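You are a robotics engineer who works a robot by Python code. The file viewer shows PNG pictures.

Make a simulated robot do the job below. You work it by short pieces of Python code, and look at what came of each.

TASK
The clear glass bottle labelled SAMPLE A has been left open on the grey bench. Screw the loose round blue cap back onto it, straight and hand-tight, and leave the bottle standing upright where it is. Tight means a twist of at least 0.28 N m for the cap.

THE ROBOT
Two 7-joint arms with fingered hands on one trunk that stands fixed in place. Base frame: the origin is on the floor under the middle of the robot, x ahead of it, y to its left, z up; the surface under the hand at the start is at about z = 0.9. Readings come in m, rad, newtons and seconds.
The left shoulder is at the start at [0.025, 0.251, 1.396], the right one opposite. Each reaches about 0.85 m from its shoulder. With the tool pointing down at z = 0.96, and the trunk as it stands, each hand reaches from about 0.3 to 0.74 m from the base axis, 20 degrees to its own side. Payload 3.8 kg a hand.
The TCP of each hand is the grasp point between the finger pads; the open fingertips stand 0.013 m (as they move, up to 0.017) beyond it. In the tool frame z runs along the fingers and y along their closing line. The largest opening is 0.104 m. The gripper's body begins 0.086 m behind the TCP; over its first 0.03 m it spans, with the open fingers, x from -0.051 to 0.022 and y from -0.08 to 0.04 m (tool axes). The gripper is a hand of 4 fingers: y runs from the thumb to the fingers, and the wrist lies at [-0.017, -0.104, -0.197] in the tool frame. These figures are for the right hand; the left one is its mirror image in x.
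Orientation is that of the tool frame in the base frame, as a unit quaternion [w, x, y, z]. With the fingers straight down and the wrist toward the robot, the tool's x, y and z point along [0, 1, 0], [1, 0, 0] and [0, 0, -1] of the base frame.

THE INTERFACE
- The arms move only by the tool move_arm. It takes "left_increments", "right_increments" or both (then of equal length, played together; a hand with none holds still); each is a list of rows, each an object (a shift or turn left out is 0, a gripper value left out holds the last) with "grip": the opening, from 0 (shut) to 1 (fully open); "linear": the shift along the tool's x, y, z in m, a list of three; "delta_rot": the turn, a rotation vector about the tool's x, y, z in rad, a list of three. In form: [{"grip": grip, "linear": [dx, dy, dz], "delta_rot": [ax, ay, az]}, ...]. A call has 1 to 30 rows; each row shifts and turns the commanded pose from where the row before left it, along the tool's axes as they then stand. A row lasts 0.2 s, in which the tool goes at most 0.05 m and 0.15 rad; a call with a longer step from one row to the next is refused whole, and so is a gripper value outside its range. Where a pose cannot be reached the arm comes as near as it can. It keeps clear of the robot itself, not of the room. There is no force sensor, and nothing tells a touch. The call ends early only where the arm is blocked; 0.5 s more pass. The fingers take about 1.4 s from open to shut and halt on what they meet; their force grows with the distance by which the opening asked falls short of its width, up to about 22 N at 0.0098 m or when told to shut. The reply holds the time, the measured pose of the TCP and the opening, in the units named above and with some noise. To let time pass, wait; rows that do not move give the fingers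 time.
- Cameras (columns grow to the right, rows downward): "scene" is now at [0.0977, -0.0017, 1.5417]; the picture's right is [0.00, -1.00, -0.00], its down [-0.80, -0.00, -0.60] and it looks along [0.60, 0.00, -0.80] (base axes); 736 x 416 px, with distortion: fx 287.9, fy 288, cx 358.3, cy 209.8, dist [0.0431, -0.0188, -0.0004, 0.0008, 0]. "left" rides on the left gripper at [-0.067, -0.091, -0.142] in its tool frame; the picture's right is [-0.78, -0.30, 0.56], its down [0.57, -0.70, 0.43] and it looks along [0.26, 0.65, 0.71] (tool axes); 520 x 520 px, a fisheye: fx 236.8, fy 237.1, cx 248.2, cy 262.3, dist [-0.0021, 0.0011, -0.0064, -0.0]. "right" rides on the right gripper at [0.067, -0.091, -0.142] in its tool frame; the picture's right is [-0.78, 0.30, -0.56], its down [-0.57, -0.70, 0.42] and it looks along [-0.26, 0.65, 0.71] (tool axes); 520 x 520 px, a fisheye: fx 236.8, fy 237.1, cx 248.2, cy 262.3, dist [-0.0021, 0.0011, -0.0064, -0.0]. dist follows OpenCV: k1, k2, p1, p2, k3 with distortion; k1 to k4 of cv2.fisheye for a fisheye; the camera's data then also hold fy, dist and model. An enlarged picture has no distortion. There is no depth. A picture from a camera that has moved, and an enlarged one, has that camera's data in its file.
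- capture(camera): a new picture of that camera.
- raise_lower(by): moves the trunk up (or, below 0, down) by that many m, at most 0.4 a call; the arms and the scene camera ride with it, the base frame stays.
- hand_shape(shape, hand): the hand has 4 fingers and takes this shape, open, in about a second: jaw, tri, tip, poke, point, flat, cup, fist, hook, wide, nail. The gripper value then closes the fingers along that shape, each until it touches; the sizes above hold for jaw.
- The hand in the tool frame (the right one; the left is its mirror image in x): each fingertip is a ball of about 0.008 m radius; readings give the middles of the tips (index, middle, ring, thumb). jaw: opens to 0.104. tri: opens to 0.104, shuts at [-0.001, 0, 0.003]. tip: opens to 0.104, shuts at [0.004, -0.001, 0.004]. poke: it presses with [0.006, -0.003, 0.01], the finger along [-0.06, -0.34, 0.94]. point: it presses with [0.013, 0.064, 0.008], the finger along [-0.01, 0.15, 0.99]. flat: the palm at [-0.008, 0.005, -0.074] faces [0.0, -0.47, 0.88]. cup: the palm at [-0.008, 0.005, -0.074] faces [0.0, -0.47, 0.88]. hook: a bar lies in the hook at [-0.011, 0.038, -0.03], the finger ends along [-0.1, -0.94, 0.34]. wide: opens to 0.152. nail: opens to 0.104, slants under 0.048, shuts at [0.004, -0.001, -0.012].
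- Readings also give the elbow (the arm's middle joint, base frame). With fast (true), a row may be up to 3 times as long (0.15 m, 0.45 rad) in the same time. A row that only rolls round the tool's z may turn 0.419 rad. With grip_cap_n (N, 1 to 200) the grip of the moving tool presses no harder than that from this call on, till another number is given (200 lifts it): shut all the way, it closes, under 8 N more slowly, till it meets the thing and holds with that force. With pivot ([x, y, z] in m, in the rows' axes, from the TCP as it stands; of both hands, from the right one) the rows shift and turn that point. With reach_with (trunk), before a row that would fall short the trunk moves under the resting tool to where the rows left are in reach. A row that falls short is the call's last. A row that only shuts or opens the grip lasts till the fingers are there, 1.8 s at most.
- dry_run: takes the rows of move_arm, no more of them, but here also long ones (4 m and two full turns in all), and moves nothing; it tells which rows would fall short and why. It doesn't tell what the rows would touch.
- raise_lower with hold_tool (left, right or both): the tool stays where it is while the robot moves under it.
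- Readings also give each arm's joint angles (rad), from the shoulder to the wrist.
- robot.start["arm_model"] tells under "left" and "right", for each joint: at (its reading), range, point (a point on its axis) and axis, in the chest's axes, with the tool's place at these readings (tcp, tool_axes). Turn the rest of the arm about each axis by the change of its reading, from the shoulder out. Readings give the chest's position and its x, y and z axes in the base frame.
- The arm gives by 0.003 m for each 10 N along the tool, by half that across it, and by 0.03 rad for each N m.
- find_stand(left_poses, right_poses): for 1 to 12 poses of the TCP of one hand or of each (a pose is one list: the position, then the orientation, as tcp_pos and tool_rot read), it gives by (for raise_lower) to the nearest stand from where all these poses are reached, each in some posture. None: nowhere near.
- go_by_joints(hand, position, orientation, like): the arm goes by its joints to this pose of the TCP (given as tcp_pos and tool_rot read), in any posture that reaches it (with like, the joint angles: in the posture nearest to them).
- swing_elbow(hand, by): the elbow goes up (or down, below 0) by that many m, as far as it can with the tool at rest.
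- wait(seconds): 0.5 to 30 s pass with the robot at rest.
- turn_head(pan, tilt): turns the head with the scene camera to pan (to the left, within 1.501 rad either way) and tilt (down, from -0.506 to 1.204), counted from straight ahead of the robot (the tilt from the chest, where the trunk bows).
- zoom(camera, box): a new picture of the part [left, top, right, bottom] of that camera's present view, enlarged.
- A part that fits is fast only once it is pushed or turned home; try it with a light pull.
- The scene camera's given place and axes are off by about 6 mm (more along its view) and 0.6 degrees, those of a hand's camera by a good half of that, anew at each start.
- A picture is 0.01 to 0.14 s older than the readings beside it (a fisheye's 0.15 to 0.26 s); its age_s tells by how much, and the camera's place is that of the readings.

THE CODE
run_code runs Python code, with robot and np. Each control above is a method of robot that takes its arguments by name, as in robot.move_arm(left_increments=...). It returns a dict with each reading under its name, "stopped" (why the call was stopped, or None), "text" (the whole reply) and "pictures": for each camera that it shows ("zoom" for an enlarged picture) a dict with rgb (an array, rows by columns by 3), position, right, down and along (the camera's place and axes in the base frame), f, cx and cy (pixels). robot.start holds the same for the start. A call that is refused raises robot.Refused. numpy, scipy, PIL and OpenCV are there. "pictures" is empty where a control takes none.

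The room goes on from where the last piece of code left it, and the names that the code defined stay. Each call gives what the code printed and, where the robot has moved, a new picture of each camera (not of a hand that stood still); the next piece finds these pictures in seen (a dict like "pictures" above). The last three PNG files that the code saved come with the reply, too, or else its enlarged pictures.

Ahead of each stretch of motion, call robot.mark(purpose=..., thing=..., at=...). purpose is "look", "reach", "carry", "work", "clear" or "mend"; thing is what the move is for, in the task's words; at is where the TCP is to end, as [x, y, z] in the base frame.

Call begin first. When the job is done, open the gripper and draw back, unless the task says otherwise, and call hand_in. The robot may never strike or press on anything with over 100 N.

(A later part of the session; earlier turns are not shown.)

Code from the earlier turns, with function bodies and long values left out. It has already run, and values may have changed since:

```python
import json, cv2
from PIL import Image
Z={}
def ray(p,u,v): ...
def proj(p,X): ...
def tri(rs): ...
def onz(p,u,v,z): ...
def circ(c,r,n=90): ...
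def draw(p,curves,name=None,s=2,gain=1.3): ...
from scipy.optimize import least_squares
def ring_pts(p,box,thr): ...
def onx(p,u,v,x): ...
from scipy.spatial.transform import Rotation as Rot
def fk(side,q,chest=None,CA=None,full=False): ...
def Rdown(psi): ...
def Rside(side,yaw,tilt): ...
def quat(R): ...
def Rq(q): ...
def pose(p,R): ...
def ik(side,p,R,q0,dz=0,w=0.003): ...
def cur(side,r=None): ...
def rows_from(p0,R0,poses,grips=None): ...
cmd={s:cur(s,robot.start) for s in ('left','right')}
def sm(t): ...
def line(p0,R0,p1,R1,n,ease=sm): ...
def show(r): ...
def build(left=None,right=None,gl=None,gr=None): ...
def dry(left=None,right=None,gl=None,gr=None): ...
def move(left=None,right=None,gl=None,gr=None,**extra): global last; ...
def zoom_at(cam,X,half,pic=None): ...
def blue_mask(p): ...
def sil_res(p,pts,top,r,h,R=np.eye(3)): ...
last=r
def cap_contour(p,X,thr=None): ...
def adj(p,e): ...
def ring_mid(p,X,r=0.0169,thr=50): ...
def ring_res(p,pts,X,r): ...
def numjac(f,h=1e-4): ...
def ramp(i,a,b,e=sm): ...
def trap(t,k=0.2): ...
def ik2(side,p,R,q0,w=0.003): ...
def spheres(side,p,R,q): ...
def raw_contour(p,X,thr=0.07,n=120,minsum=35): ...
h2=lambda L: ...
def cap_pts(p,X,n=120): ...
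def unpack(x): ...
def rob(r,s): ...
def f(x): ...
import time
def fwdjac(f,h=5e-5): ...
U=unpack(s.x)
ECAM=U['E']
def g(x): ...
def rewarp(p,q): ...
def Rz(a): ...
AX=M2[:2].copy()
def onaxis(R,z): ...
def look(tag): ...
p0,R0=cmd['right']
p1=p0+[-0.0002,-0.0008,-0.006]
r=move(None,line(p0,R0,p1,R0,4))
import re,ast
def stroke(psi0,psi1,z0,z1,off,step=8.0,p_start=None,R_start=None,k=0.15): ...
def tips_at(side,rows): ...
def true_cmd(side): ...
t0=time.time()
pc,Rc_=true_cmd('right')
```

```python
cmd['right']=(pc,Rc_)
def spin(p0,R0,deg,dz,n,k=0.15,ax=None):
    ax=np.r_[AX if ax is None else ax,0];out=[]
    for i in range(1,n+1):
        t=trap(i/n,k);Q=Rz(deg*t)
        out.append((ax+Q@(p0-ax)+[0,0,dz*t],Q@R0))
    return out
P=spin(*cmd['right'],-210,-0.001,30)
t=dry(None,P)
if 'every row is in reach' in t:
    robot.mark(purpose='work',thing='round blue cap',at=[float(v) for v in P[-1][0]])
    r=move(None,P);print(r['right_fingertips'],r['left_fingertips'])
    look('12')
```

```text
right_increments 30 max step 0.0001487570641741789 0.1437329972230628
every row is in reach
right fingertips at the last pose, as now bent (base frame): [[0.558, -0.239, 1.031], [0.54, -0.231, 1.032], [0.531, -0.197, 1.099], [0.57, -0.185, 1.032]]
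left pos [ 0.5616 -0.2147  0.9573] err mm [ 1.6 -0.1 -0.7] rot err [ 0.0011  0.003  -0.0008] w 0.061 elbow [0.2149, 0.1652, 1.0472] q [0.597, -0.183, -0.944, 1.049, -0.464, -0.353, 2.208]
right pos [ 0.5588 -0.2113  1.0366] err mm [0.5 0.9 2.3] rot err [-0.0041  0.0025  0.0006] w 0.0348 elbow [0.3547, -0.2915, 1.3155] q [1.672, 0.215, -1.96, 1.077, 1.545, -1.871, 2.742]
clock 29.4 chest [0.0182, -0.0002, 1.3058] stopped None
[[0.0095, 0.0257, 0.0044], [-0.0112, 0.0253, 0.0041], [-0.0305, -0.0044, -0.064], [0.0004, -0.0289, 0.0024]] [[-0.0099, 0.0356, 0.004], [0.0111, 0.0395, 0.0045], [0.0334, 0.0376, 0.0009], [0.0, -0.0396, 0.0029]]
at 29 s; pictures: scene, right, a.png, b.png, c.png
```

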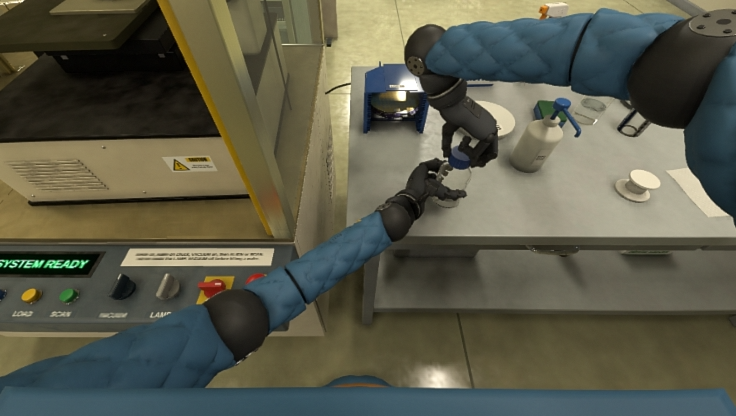

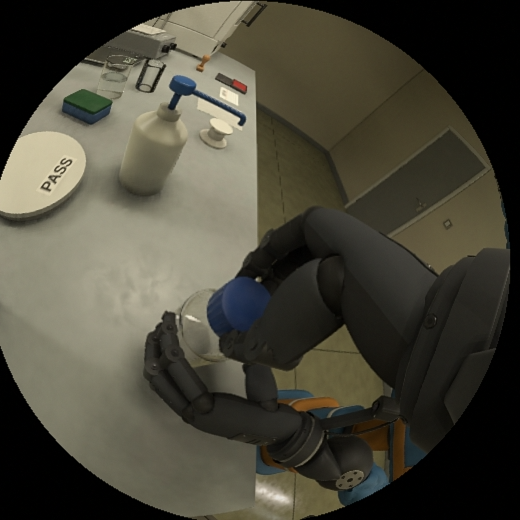

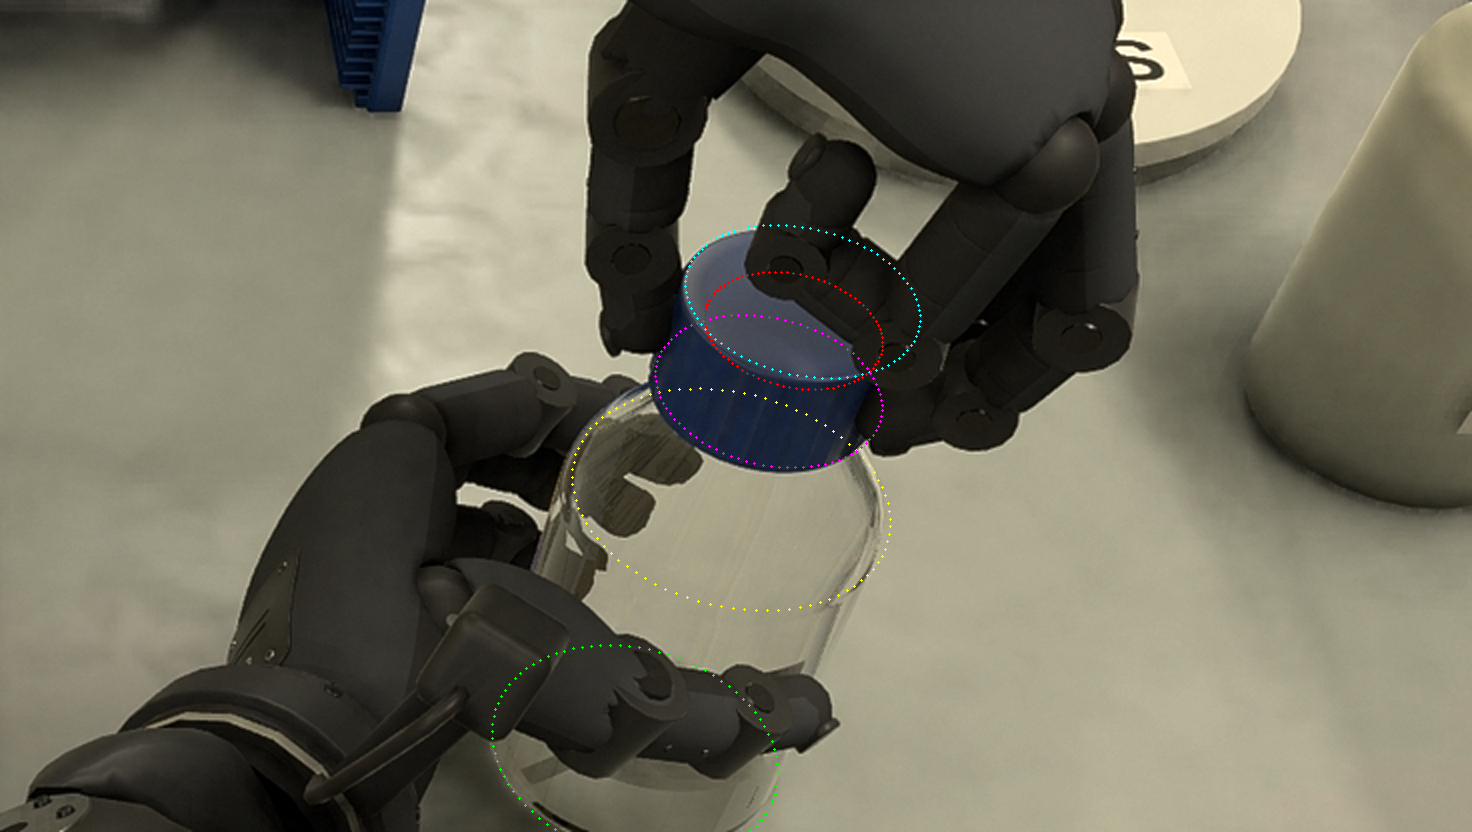

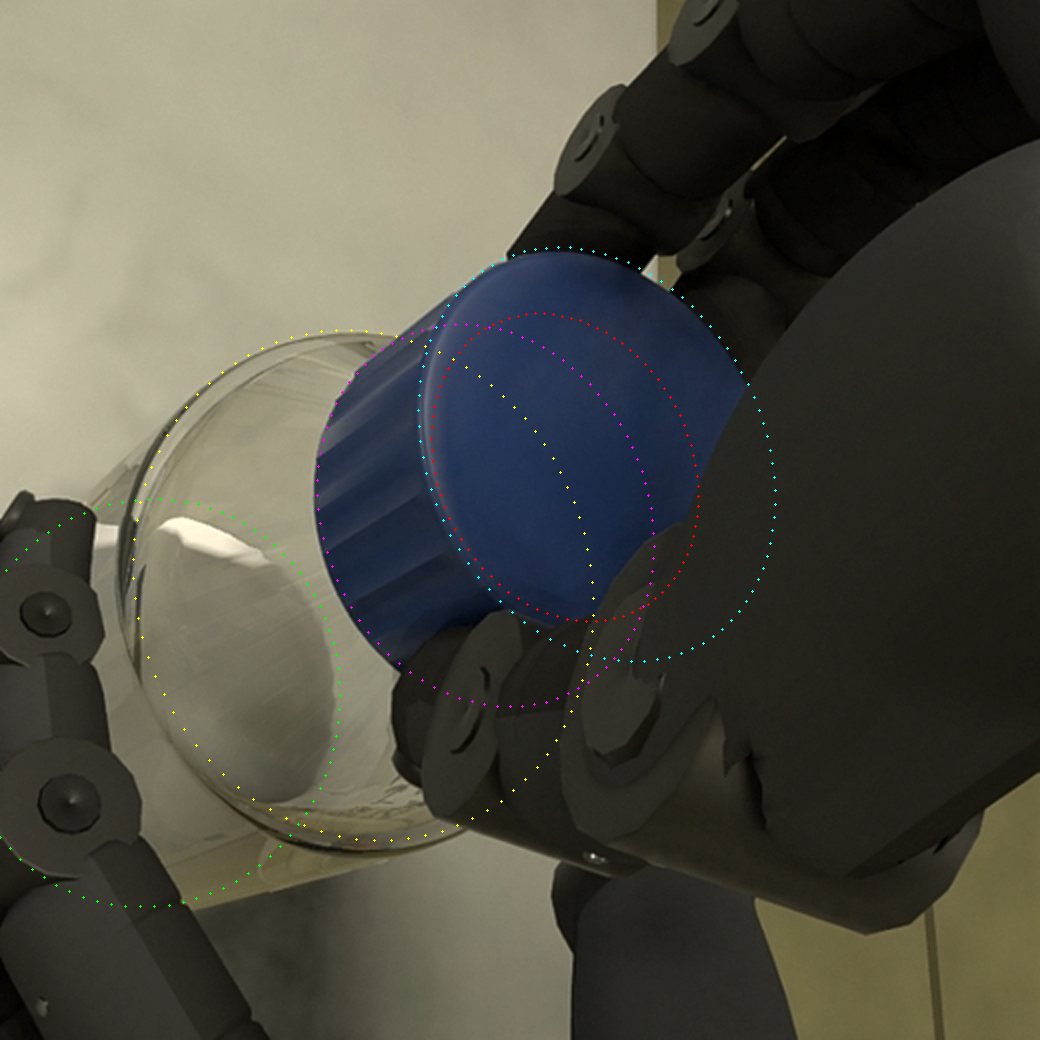

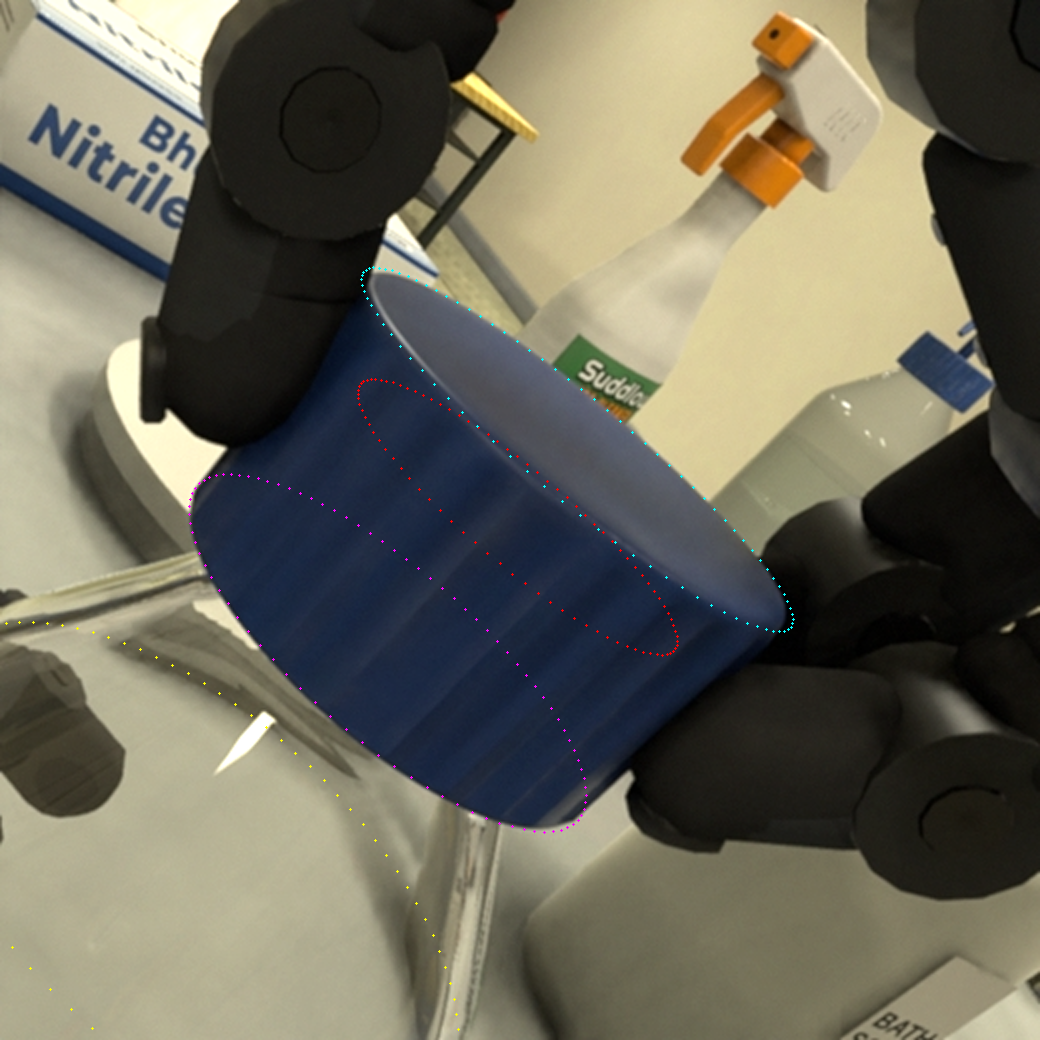

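```python
OFF=np.array([0.0006,-0.0003,0])
def nom(psi,z):
    R=Rdown(psi);return np.r_[AX-(R@OFF)[:2],z],R
def psi_of(R): return np.degrees(np.arctan2(R[1,1],R[0,1]))
def rewind(psi_to,z,gopen=0.64):
    p0,R0=cmd['right'];a0=psi_of(R0);pe,_=nom(psi_to,z)
    P=[(p0,R0),(pe,Rdown(a0+6))];n=int(np.ceil((psi_to-a0-6)/17/0.85))
    P+=[(pe,Rdown(a0+6+(psi_to-a0-6)*trap(0.08+0.92*i/n,0.2))) for i in range(1,n+1)]
    return P,[gopen]*len(P)
P,G=rewind(100,1.0362)
kw=build(None,P,None,G)
def clean(rows):
    for r_ in rows:
        r_['linear']=[0.0 if abs(v)<1e-7 else v for v in r_['linear']];r_['delta_rot']=[0.0 if abs(v)<1e-7 else v for v in r_['delta_rot']]
    return rows
_rf=rows_from
def rows_from(*a,**k): return clean(_rf(*a,**k))
t=dry(None,P,None,G)
print([round(x['delta_rot'][2],2) for x in build(None,P,None,G)['right_increments']])
if 'every row is in reach' in t:
    robot.mark(purpose='work',thing='round blue cap',at=[float(v) for v in P[-1][0]])
    r=move(None,P,gr=G);print(r['right_fingertips'],r['left_fingertips'])
    look('13')
```

```text
right_increments 17 max step 0.0025195380840797215 0.2732164346680589
every row is in reach
right fingertips at the last pose, as now bent (base frame): [[0.547, -0.187, 1.033], [0.567, -0.185, 1.033], [0.591, -0.21, 1.101], [0.565, -0.24, 1.034]]
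[0.0, -0.1, -0.22, -0.23, -0.27, -0.27, -0.27, -0.27, -0.27, -0.27, -0.27, -0.27, -0.27, -0.27, -0.21, -0.13, -0.04]
left pos [ 0.5614 -0.2154  0.9575] err mm [ 1.4 -0.8 -0.5] rot err [-0.0006  0.0028 -0.0005] w 0.0608 elbow [0.2136, 0.1698, 1.0496] q [0.597, -0.183, -0.942, 1.052, -0.463, -0.356, 2.204]
right pos [ 0.5606 -0.2093  1.0361] err mm [ 0.7  2.5 -0.1] rot err [0.     0.     0.0017] w 0.0669 elbow [0.312, -0.4127, 1.2746] q [1.494, 0.614, -1.588, 1.063, 2.171, -1.311, -1.421]
clock 34.5 chest [0.0189, -0.0017, 1.3056] stopped None
[[0.0111, 0.0408, 0.0045], [-0.0109, 0.041, 0.0039], [-0.0303, -0.0071, -0.0541], [0.0001, -0.0421, 0.003]] [[-0.0099, 0.0356, 0.004], [0.0111, 0.0395, 0.0045], [0.0334, 0.0376, 0.0009], [0.0, -0.0396, 0.0029]]
at 35 s; pictures: scene, right, a.png, b.png, c.png
```

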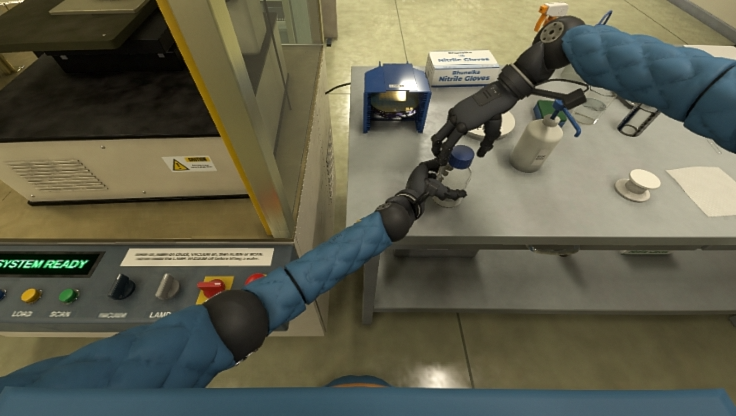

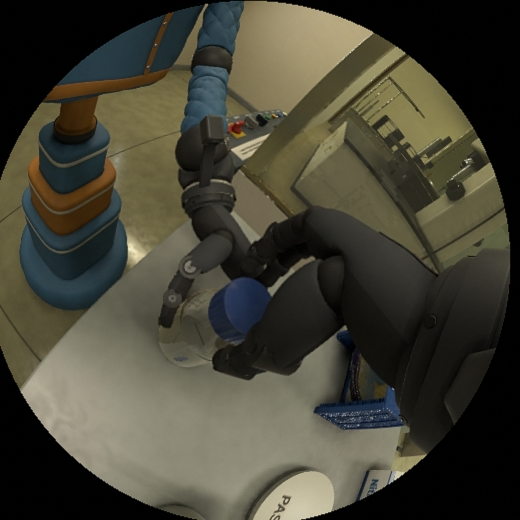

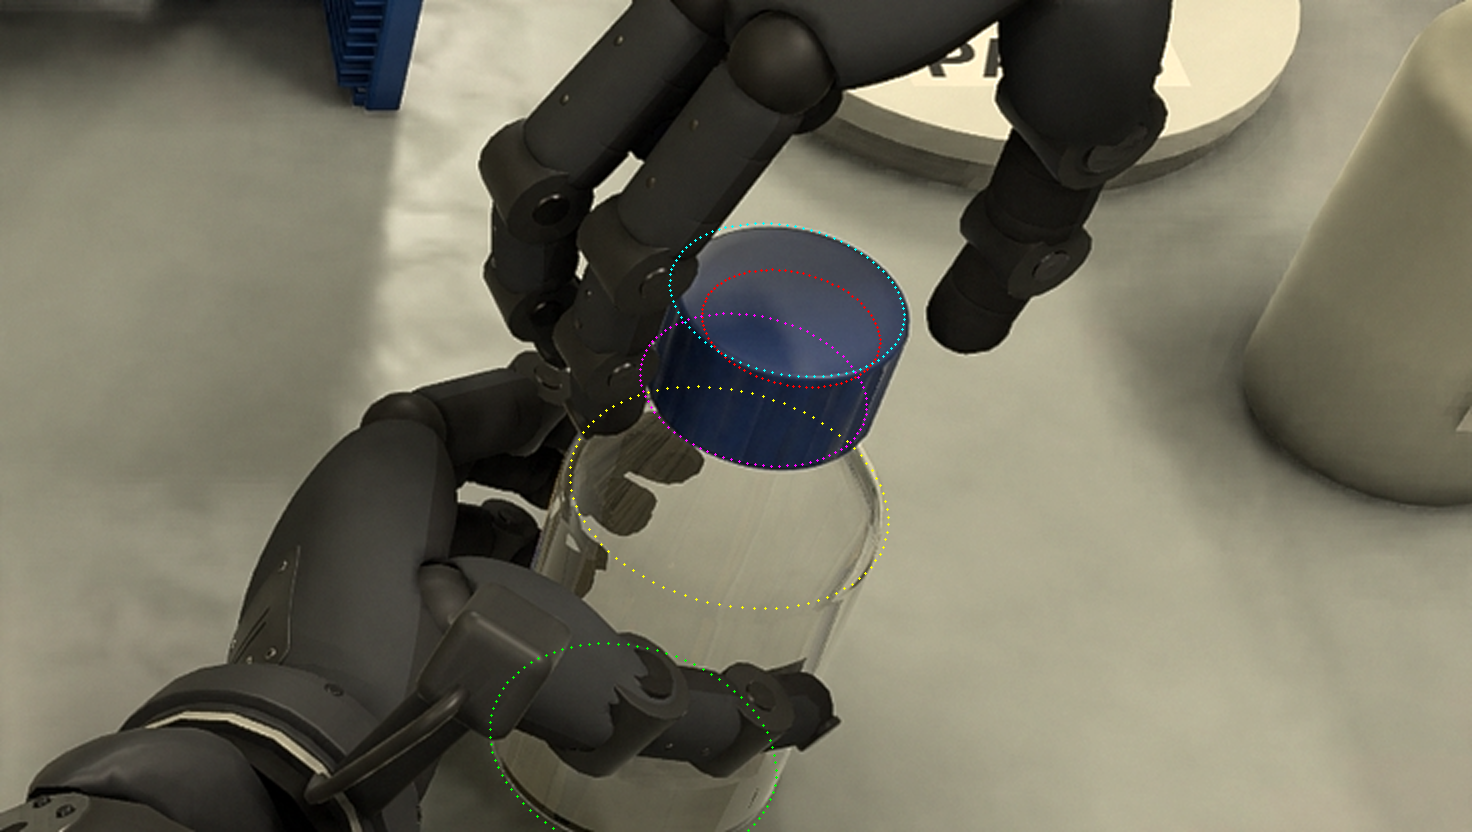

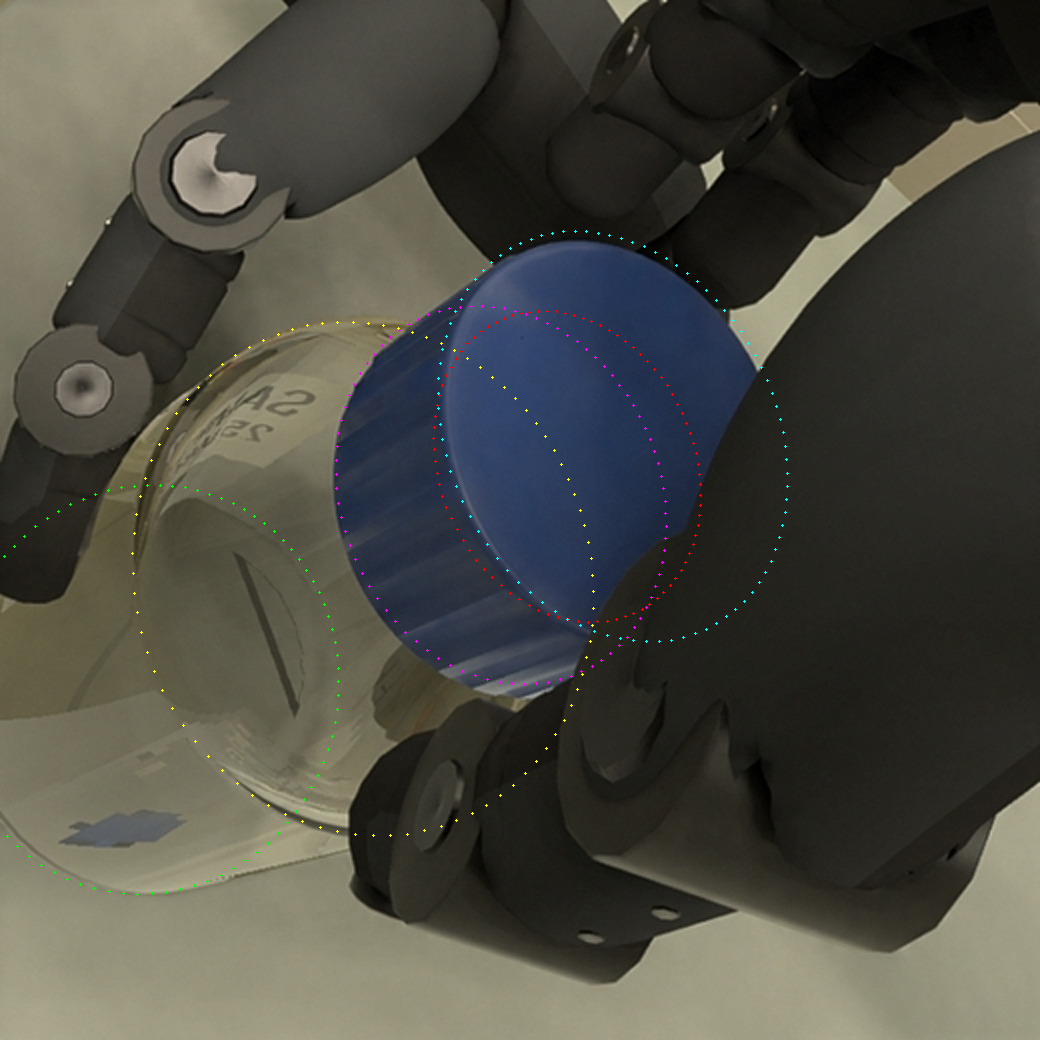

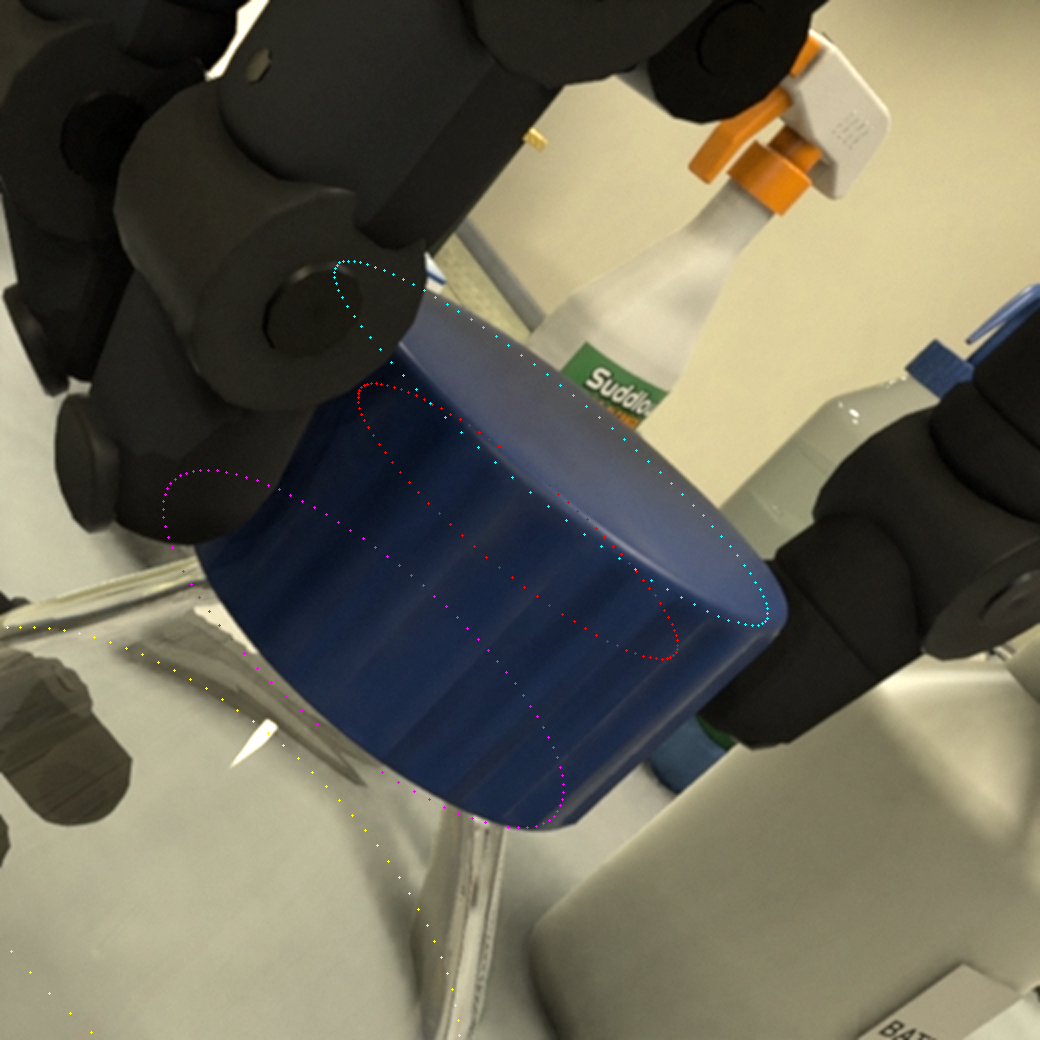

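```python
AX=np.array([0.5594,-0.2118])
def twist(r):
    return [float(np.round(Rot.from_matrix(cur(s,r)[1]@cmd[s][1].T).as_rotvec()[2],4)) for s in ('right','left')]
def qmove(P,G=None,**k):
    global last
    r=robot.move_arm(**build(None,P,None,G),**k);cmd['right']=P[-1];last=r
    p,R=cur('right')
    print('psi %.1f'%psi_of(cmd['right'][1]),'twist',twist(r),'pos',p,'err',np.round((p-cmd['right'][0])*1e3,1),'tilt',np.round(Rot.from_matrix(R@cmd['right'][1].T).as_rotvec()[:2],4),'w',r['right_grip_width'],r['left_grip_width'],'L',r['left_tcp_pos'],r['stopped'])
    print('   tips',r['right_fingertips'][0],r['right_fingertips'][1],r['right_fingertips'][3])
    return r
total=210
print(dry(None,spin(*cmd['right'],-200,-0.003,30))[:80])
robot.mark(purpose='work',thing='round blue cap',at=[float(AX[0]),float(AX[1]),1.034])
r=qmove([cmd['right']],[0.0],grip_cap_n=18)
for deg,dz in ((60,-0.0014),(45,-0.0004),(45,-0.0004),(45,-0.0004)):
    r=qmove(spin(*cmd['right'],-deg,dz,int(np.ceil(deg/8.4/0.85))));total+=deg
    if r['stopped'] or twist(r)[0]>0.007: break
print(total)
look('14')
```

```text
right_increments 30 max step 0.0001335162753927534 0.13688856878386943
every row is in reach
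right fingertips at the last pose, as now bent (base frame): [[0.563, -0.254, 1.03], [0.541, -0.25, 1.03], [0.531, -0.199, 1.088], [0.566, -0.17, 1.031]]
every row is in reach
right fingertips at the last pose, as now bent (base frame
psi 100.0 twist [-0.0003, -0.0008] pos [ 0.5608 -0.2095  1.0357] err [ 0.9  2.3 -0.5] tilt [0. 0.] w 0.0373 0.0607 L [0.5615, -0.2154, 0.9574] None
   tips [0.0089, 0.0259, 0.0045] [-0.0109, 0.0253, 0.0048] [-0.0009, -0.0288, 0.0028]
psi 40.0 twist [-0.001, 0.0011] pos [ 0.5606 -0.211   1.0371] err [1.  1.2 2.3] tilt [ 0.0018 -0.0008] w 0.0362 0.0596 L [0.5615, -0.2152, 0.9572] None
   tips [0.0089, 0.0259, 0.0045] [-0.0109, 0.0253, 0.0048] [-0.0009, -0.0288, 0.0028]
psi -5.0 twist [-0.0018, -0.0002] pos [ 0.5598 -0.2123  1.0368] err [ 0.5 -0.1  2.4] tilt [0. 0.] w 0.0368 0.0594 L [0.5611, -0.2152, 0.9572] None
   tips [0.0089, 0.0259, 0.0045] [-0.0109, 0.0253, 0.0048] [0.0014, -0.0293, 0.0034]
psi -50.0 twist [0.0061, 0.0014] pos [ 0.5583 -0.2118  1.0347] err [-0.7  0.2  0.7] tilt [-0.0012 -0.0026] w 0.0368 0.0591 L [0.5614, -0.2151, 0.9573] None
   tips [0.0089, 0.0259, 0.0045] [-0.0109, 0.0253, 0.0048] [0.0014, -0.0293, 0.0034]
psi -95.0 twist [0.0052, -0.0002] pos [ 0.5582 -0.2106  1.0344] err [-0.8  1.1  0.8] tilt [-0.0041 -0.0018] w 0.0368 0.0591 L [0.5612, -0.2148, 0.9575] None
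   tips [0.0089, 0.0259, 0.0045] [-0.0109, 0.0253, 0.0048] [-0.001, -0.0286, 0.0024]
405
at 45 s; pictures: scene, right, a.png, b.png, c.png
```

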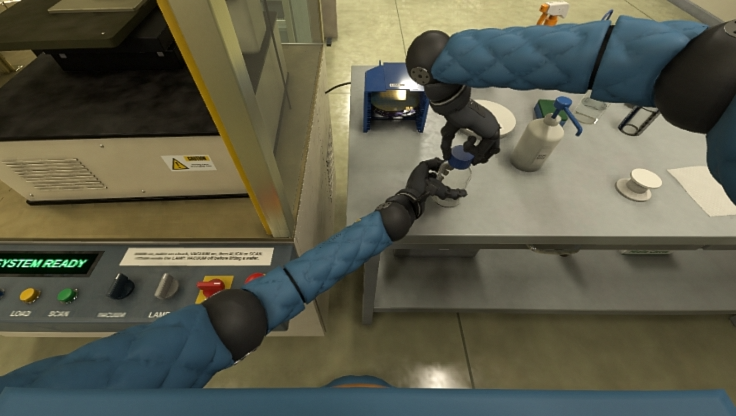

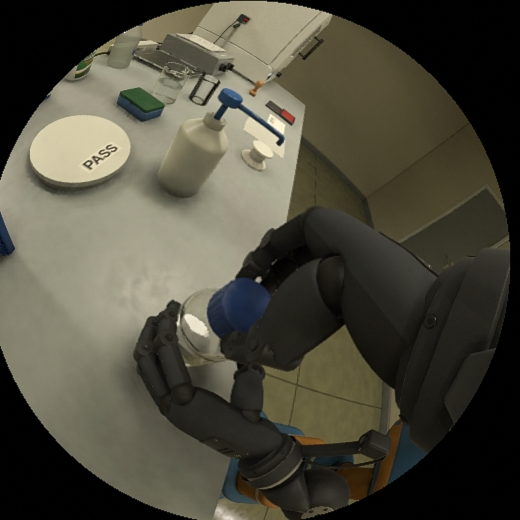

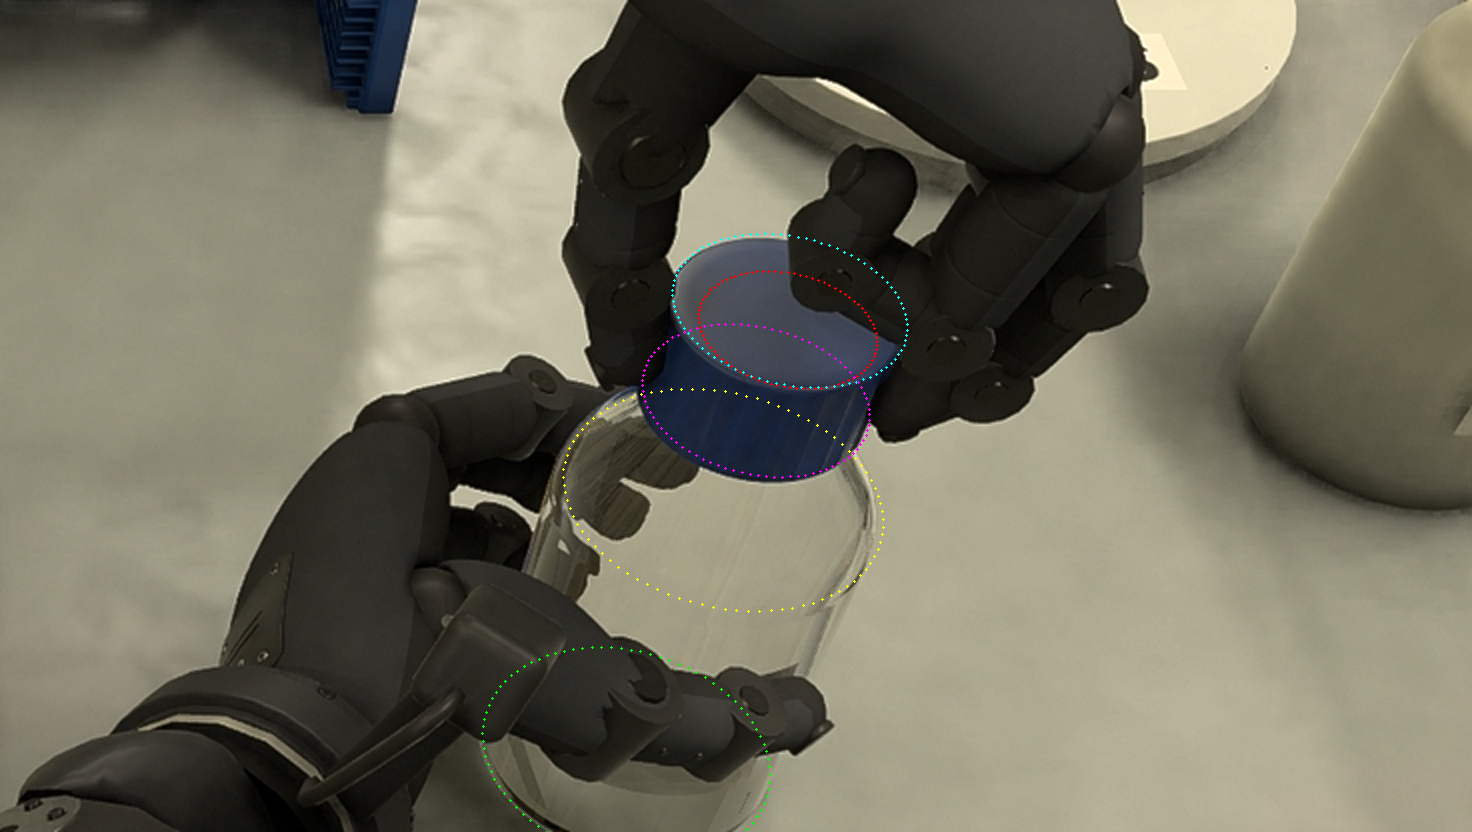

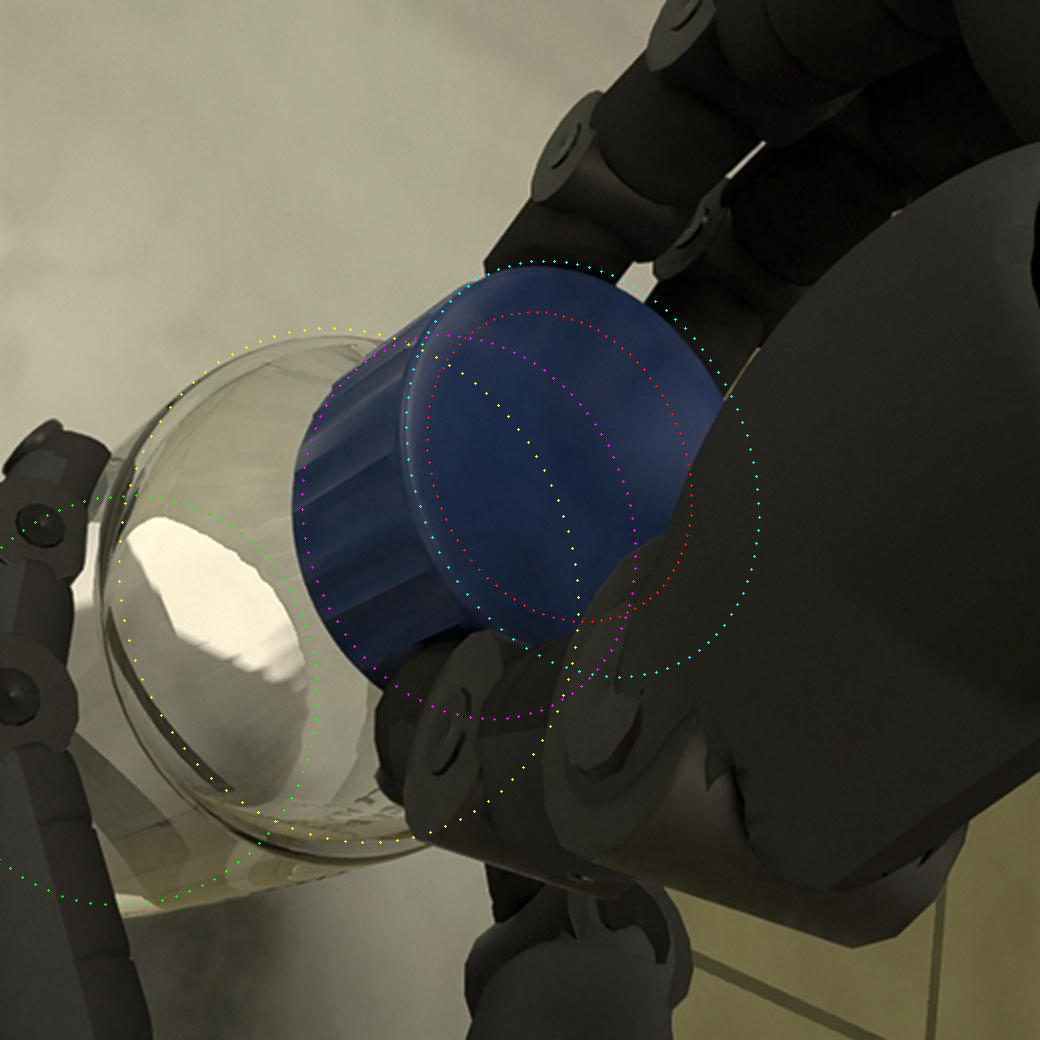

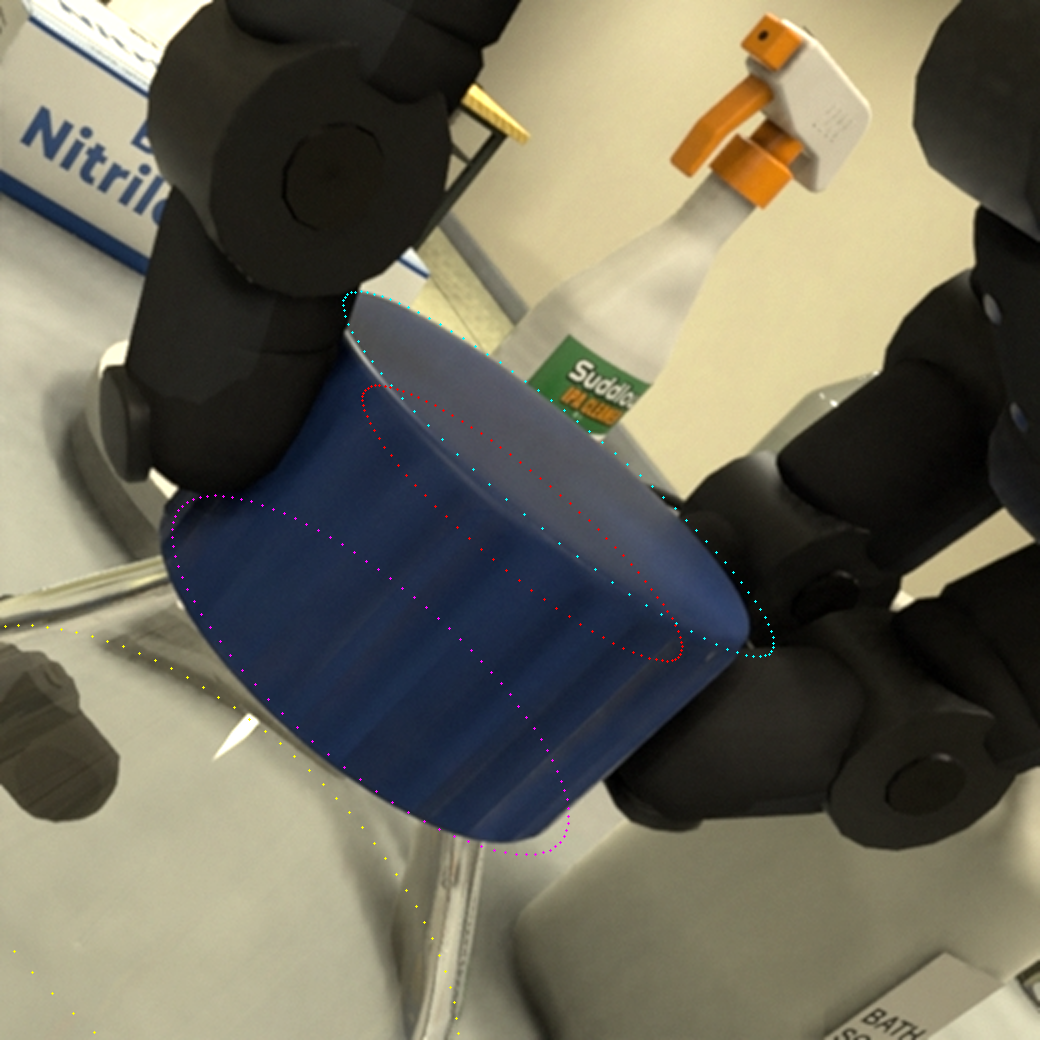

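```python
def fitcap(tag,cams='slr'):
    pts={c:cap_pts(Z[c+tag],np.r_[AX,1.03]) for c in cams}
    def g(x):
        Rc=Rot.from_rotvec(np.r_[x[3:5],0]).as_matrix();V=x[5:].reshape(-1,6);out=[]
        for i,c in enumerate(cams):
            p=adj(Z[c+tag],ECAM[c]+V[i]);out.append(rob(sil_res(p,pts[c],x[:3],U['r'],U['h'],Rc)*np.linalg.norm(p['position']-x[:3])/p['f']*1000,0.3)*0.6)
        out.append((V/np.r_[[.0003]*3,[.0015]*3]).ravel());return np.concatenate(out)
    s=least_squares(g,np.r_[AX,1.042,0,0,np.zeros(6*len(cams))],jac=numjac(g),x_scale=0.001,max_nfev=25)
    return s.x[:5]
for tag in ('10','11','12','13','14'): print(tag,fitcap(tag))
ims=[np.clip(rewarp(Z['l'+k],Z['l12'])*1.6,0,255).astype(np.uint8) for k in ('9','11','13','14')]
for im in ims:
    for v in range(0,520,40): im[v,::4]=(255,255,0);im[::4,v]=(255,255,0)
Image.fromarray(cv2.resize(np.vstack([np.hstack(ims[:2]),np.hstack(ims[2:])]),None,fx=1.3,fy=1.3)).save('a.png')
print(last['text'])
```

```text
10 [ 0.5582 -0.2118  1.048   0.0268 -0.0175]
11 [ 0.5584 -0.2115  1.0453  0.0091 -0.0024]
12 [ 0.56   -0.2118  1.0426 -0.0069  0.0132]
13 [ 0.5605 -0.2108  1.0427 -0.0133  0.0482]
14 [ 0.5601 -0.2101  1.04   -0.0194  0.0137]
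clock: 44.6
left_tcp_pos: [0.5612, -0.2148, 0.9575]
left_tool_rot: [0.455, 0.499, 0.65, -0.349]
left_grip_width: 0.0591
left_shape: jaw
left_fingertips: [[-0.0102, 0.0346, 0.0038], [0.0111, 0.0395, 0.0045], [0.0327, 0.0385, 0.0004], [-0.0001, -0.038, 0.0027]]
left_joint angles: [0.6, -0.176, -0.951, 1.068, -0.45, -0.368, 2.201]
left_elbow: [0.2161, 0.1708, 1.0465]
right_tcp_pos: [0.5582, -0.2106, 1.0344]
right_tool_rot: [0.002, 0.999, -0.041, 0.001]
right_grip_width: 0.0368
right_shape: tri
right_fingertips: [[0.0089, 0.0259, 0.0045], [-0.0109, 0.0253, 0.0048], [-0.03, -0.0038, -0.064], [-0.001, -0.0286, 0.0024]]
right_joint angles: [1.66, 0.295, -1.887, 1.255, 1.372, -1.855, 2.585]
right_elbow: [0.3528, -0.32, 1.3114]
right joints allow a turn about the tool's z of: [1.047, -2.269]
trunk travel left (down, up): [-0.456, 0.3]
chest position: [0.0192, -0.0018, 1.302]
chest axes: [[0.9991, 0.0, -0.042], [0.0, 1.0, 0.0008], [0.042, -0.0008, 0.9991]]
head pan, tilt: [0.003, 0.929]
at 45 s; pictures: a.png
```

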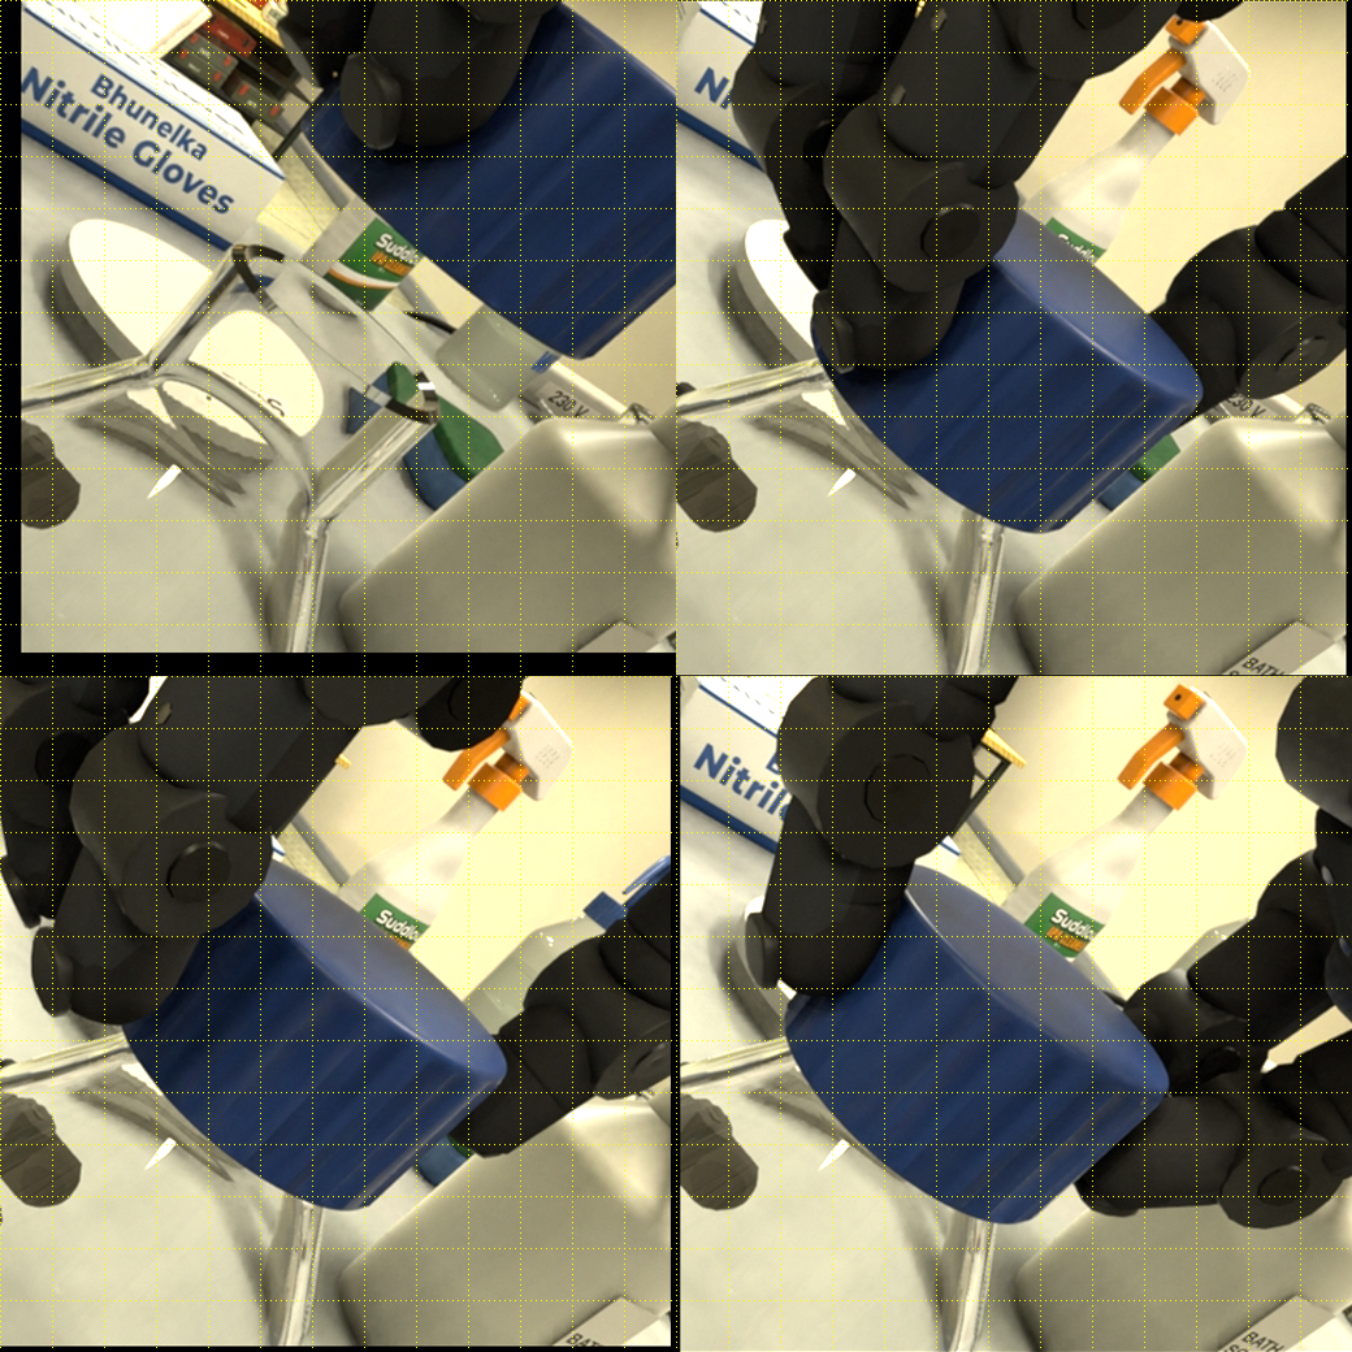

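```python
def rcap(): return robot.zoom(camera='right',box=[200,270,280,350])['pictures']['zoom']
def lview(): return robot.zoom(camera='left',box=[250,170,380,300])['pictures']['zoom']
def pair(L,name,gain=2.0,s=1.3):
    Image.fromarray(cv2.resize(np.hstack([np.clip(p['rgb']*gain,0,255).astype(np.uint8) for p in L]),None,fx=s,fy=s,interpolation=cv2.INTER_CUBIC)).save(name)
AX=np.array([0.5597,-0.2112])
ra,la=rcap(),lview()
P=spin(*cmd['right'],-25,-0.0004,4)
t=dry(None,P)
if 'every row is in reach' in t:
    robot.mark(purpose='work',thing='round blue cap',at=[float(v) for v in P[-1][0]])
    r=qmove(P);total+=25;print(r['right_joint angles'])
    rb,lb=rcap(),lview();pair([ra,rb],'a.png');pair([la,lb],'b.png',1.5)
```

```text
right_increments 4 max step 0.0001637590524374815 0.12833303323487724
every row is in reach
right fingertips at the last pose, as now bent (base frame): [[0.554, -0.238, 1.03], [0.537, -0.227, 1.03], [0.535, -0.193, 1.097], [0.573, -0.185, 1.03]]
psi -120.0 twist [0.0123, -0.0121] pos [ 0.5584 -0.2101  1.0344] err [-0.4  1.2  1.2] tilt [-0.0072  0.004 ] w 0.0352 0.0586 L [0.5594, -0.2156, 0.9563] None
   tips [0.0084, 0.0252, 0.004] [-0.0109, 0.0253, 0.0048] [-0.0028, -0.03, 0.0032]
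[1.656, 0.175, -1.955, 0.946, 1.621, -1.915, 2.8]
at 46 s; pictures: scene, right, a.png, b.png
```

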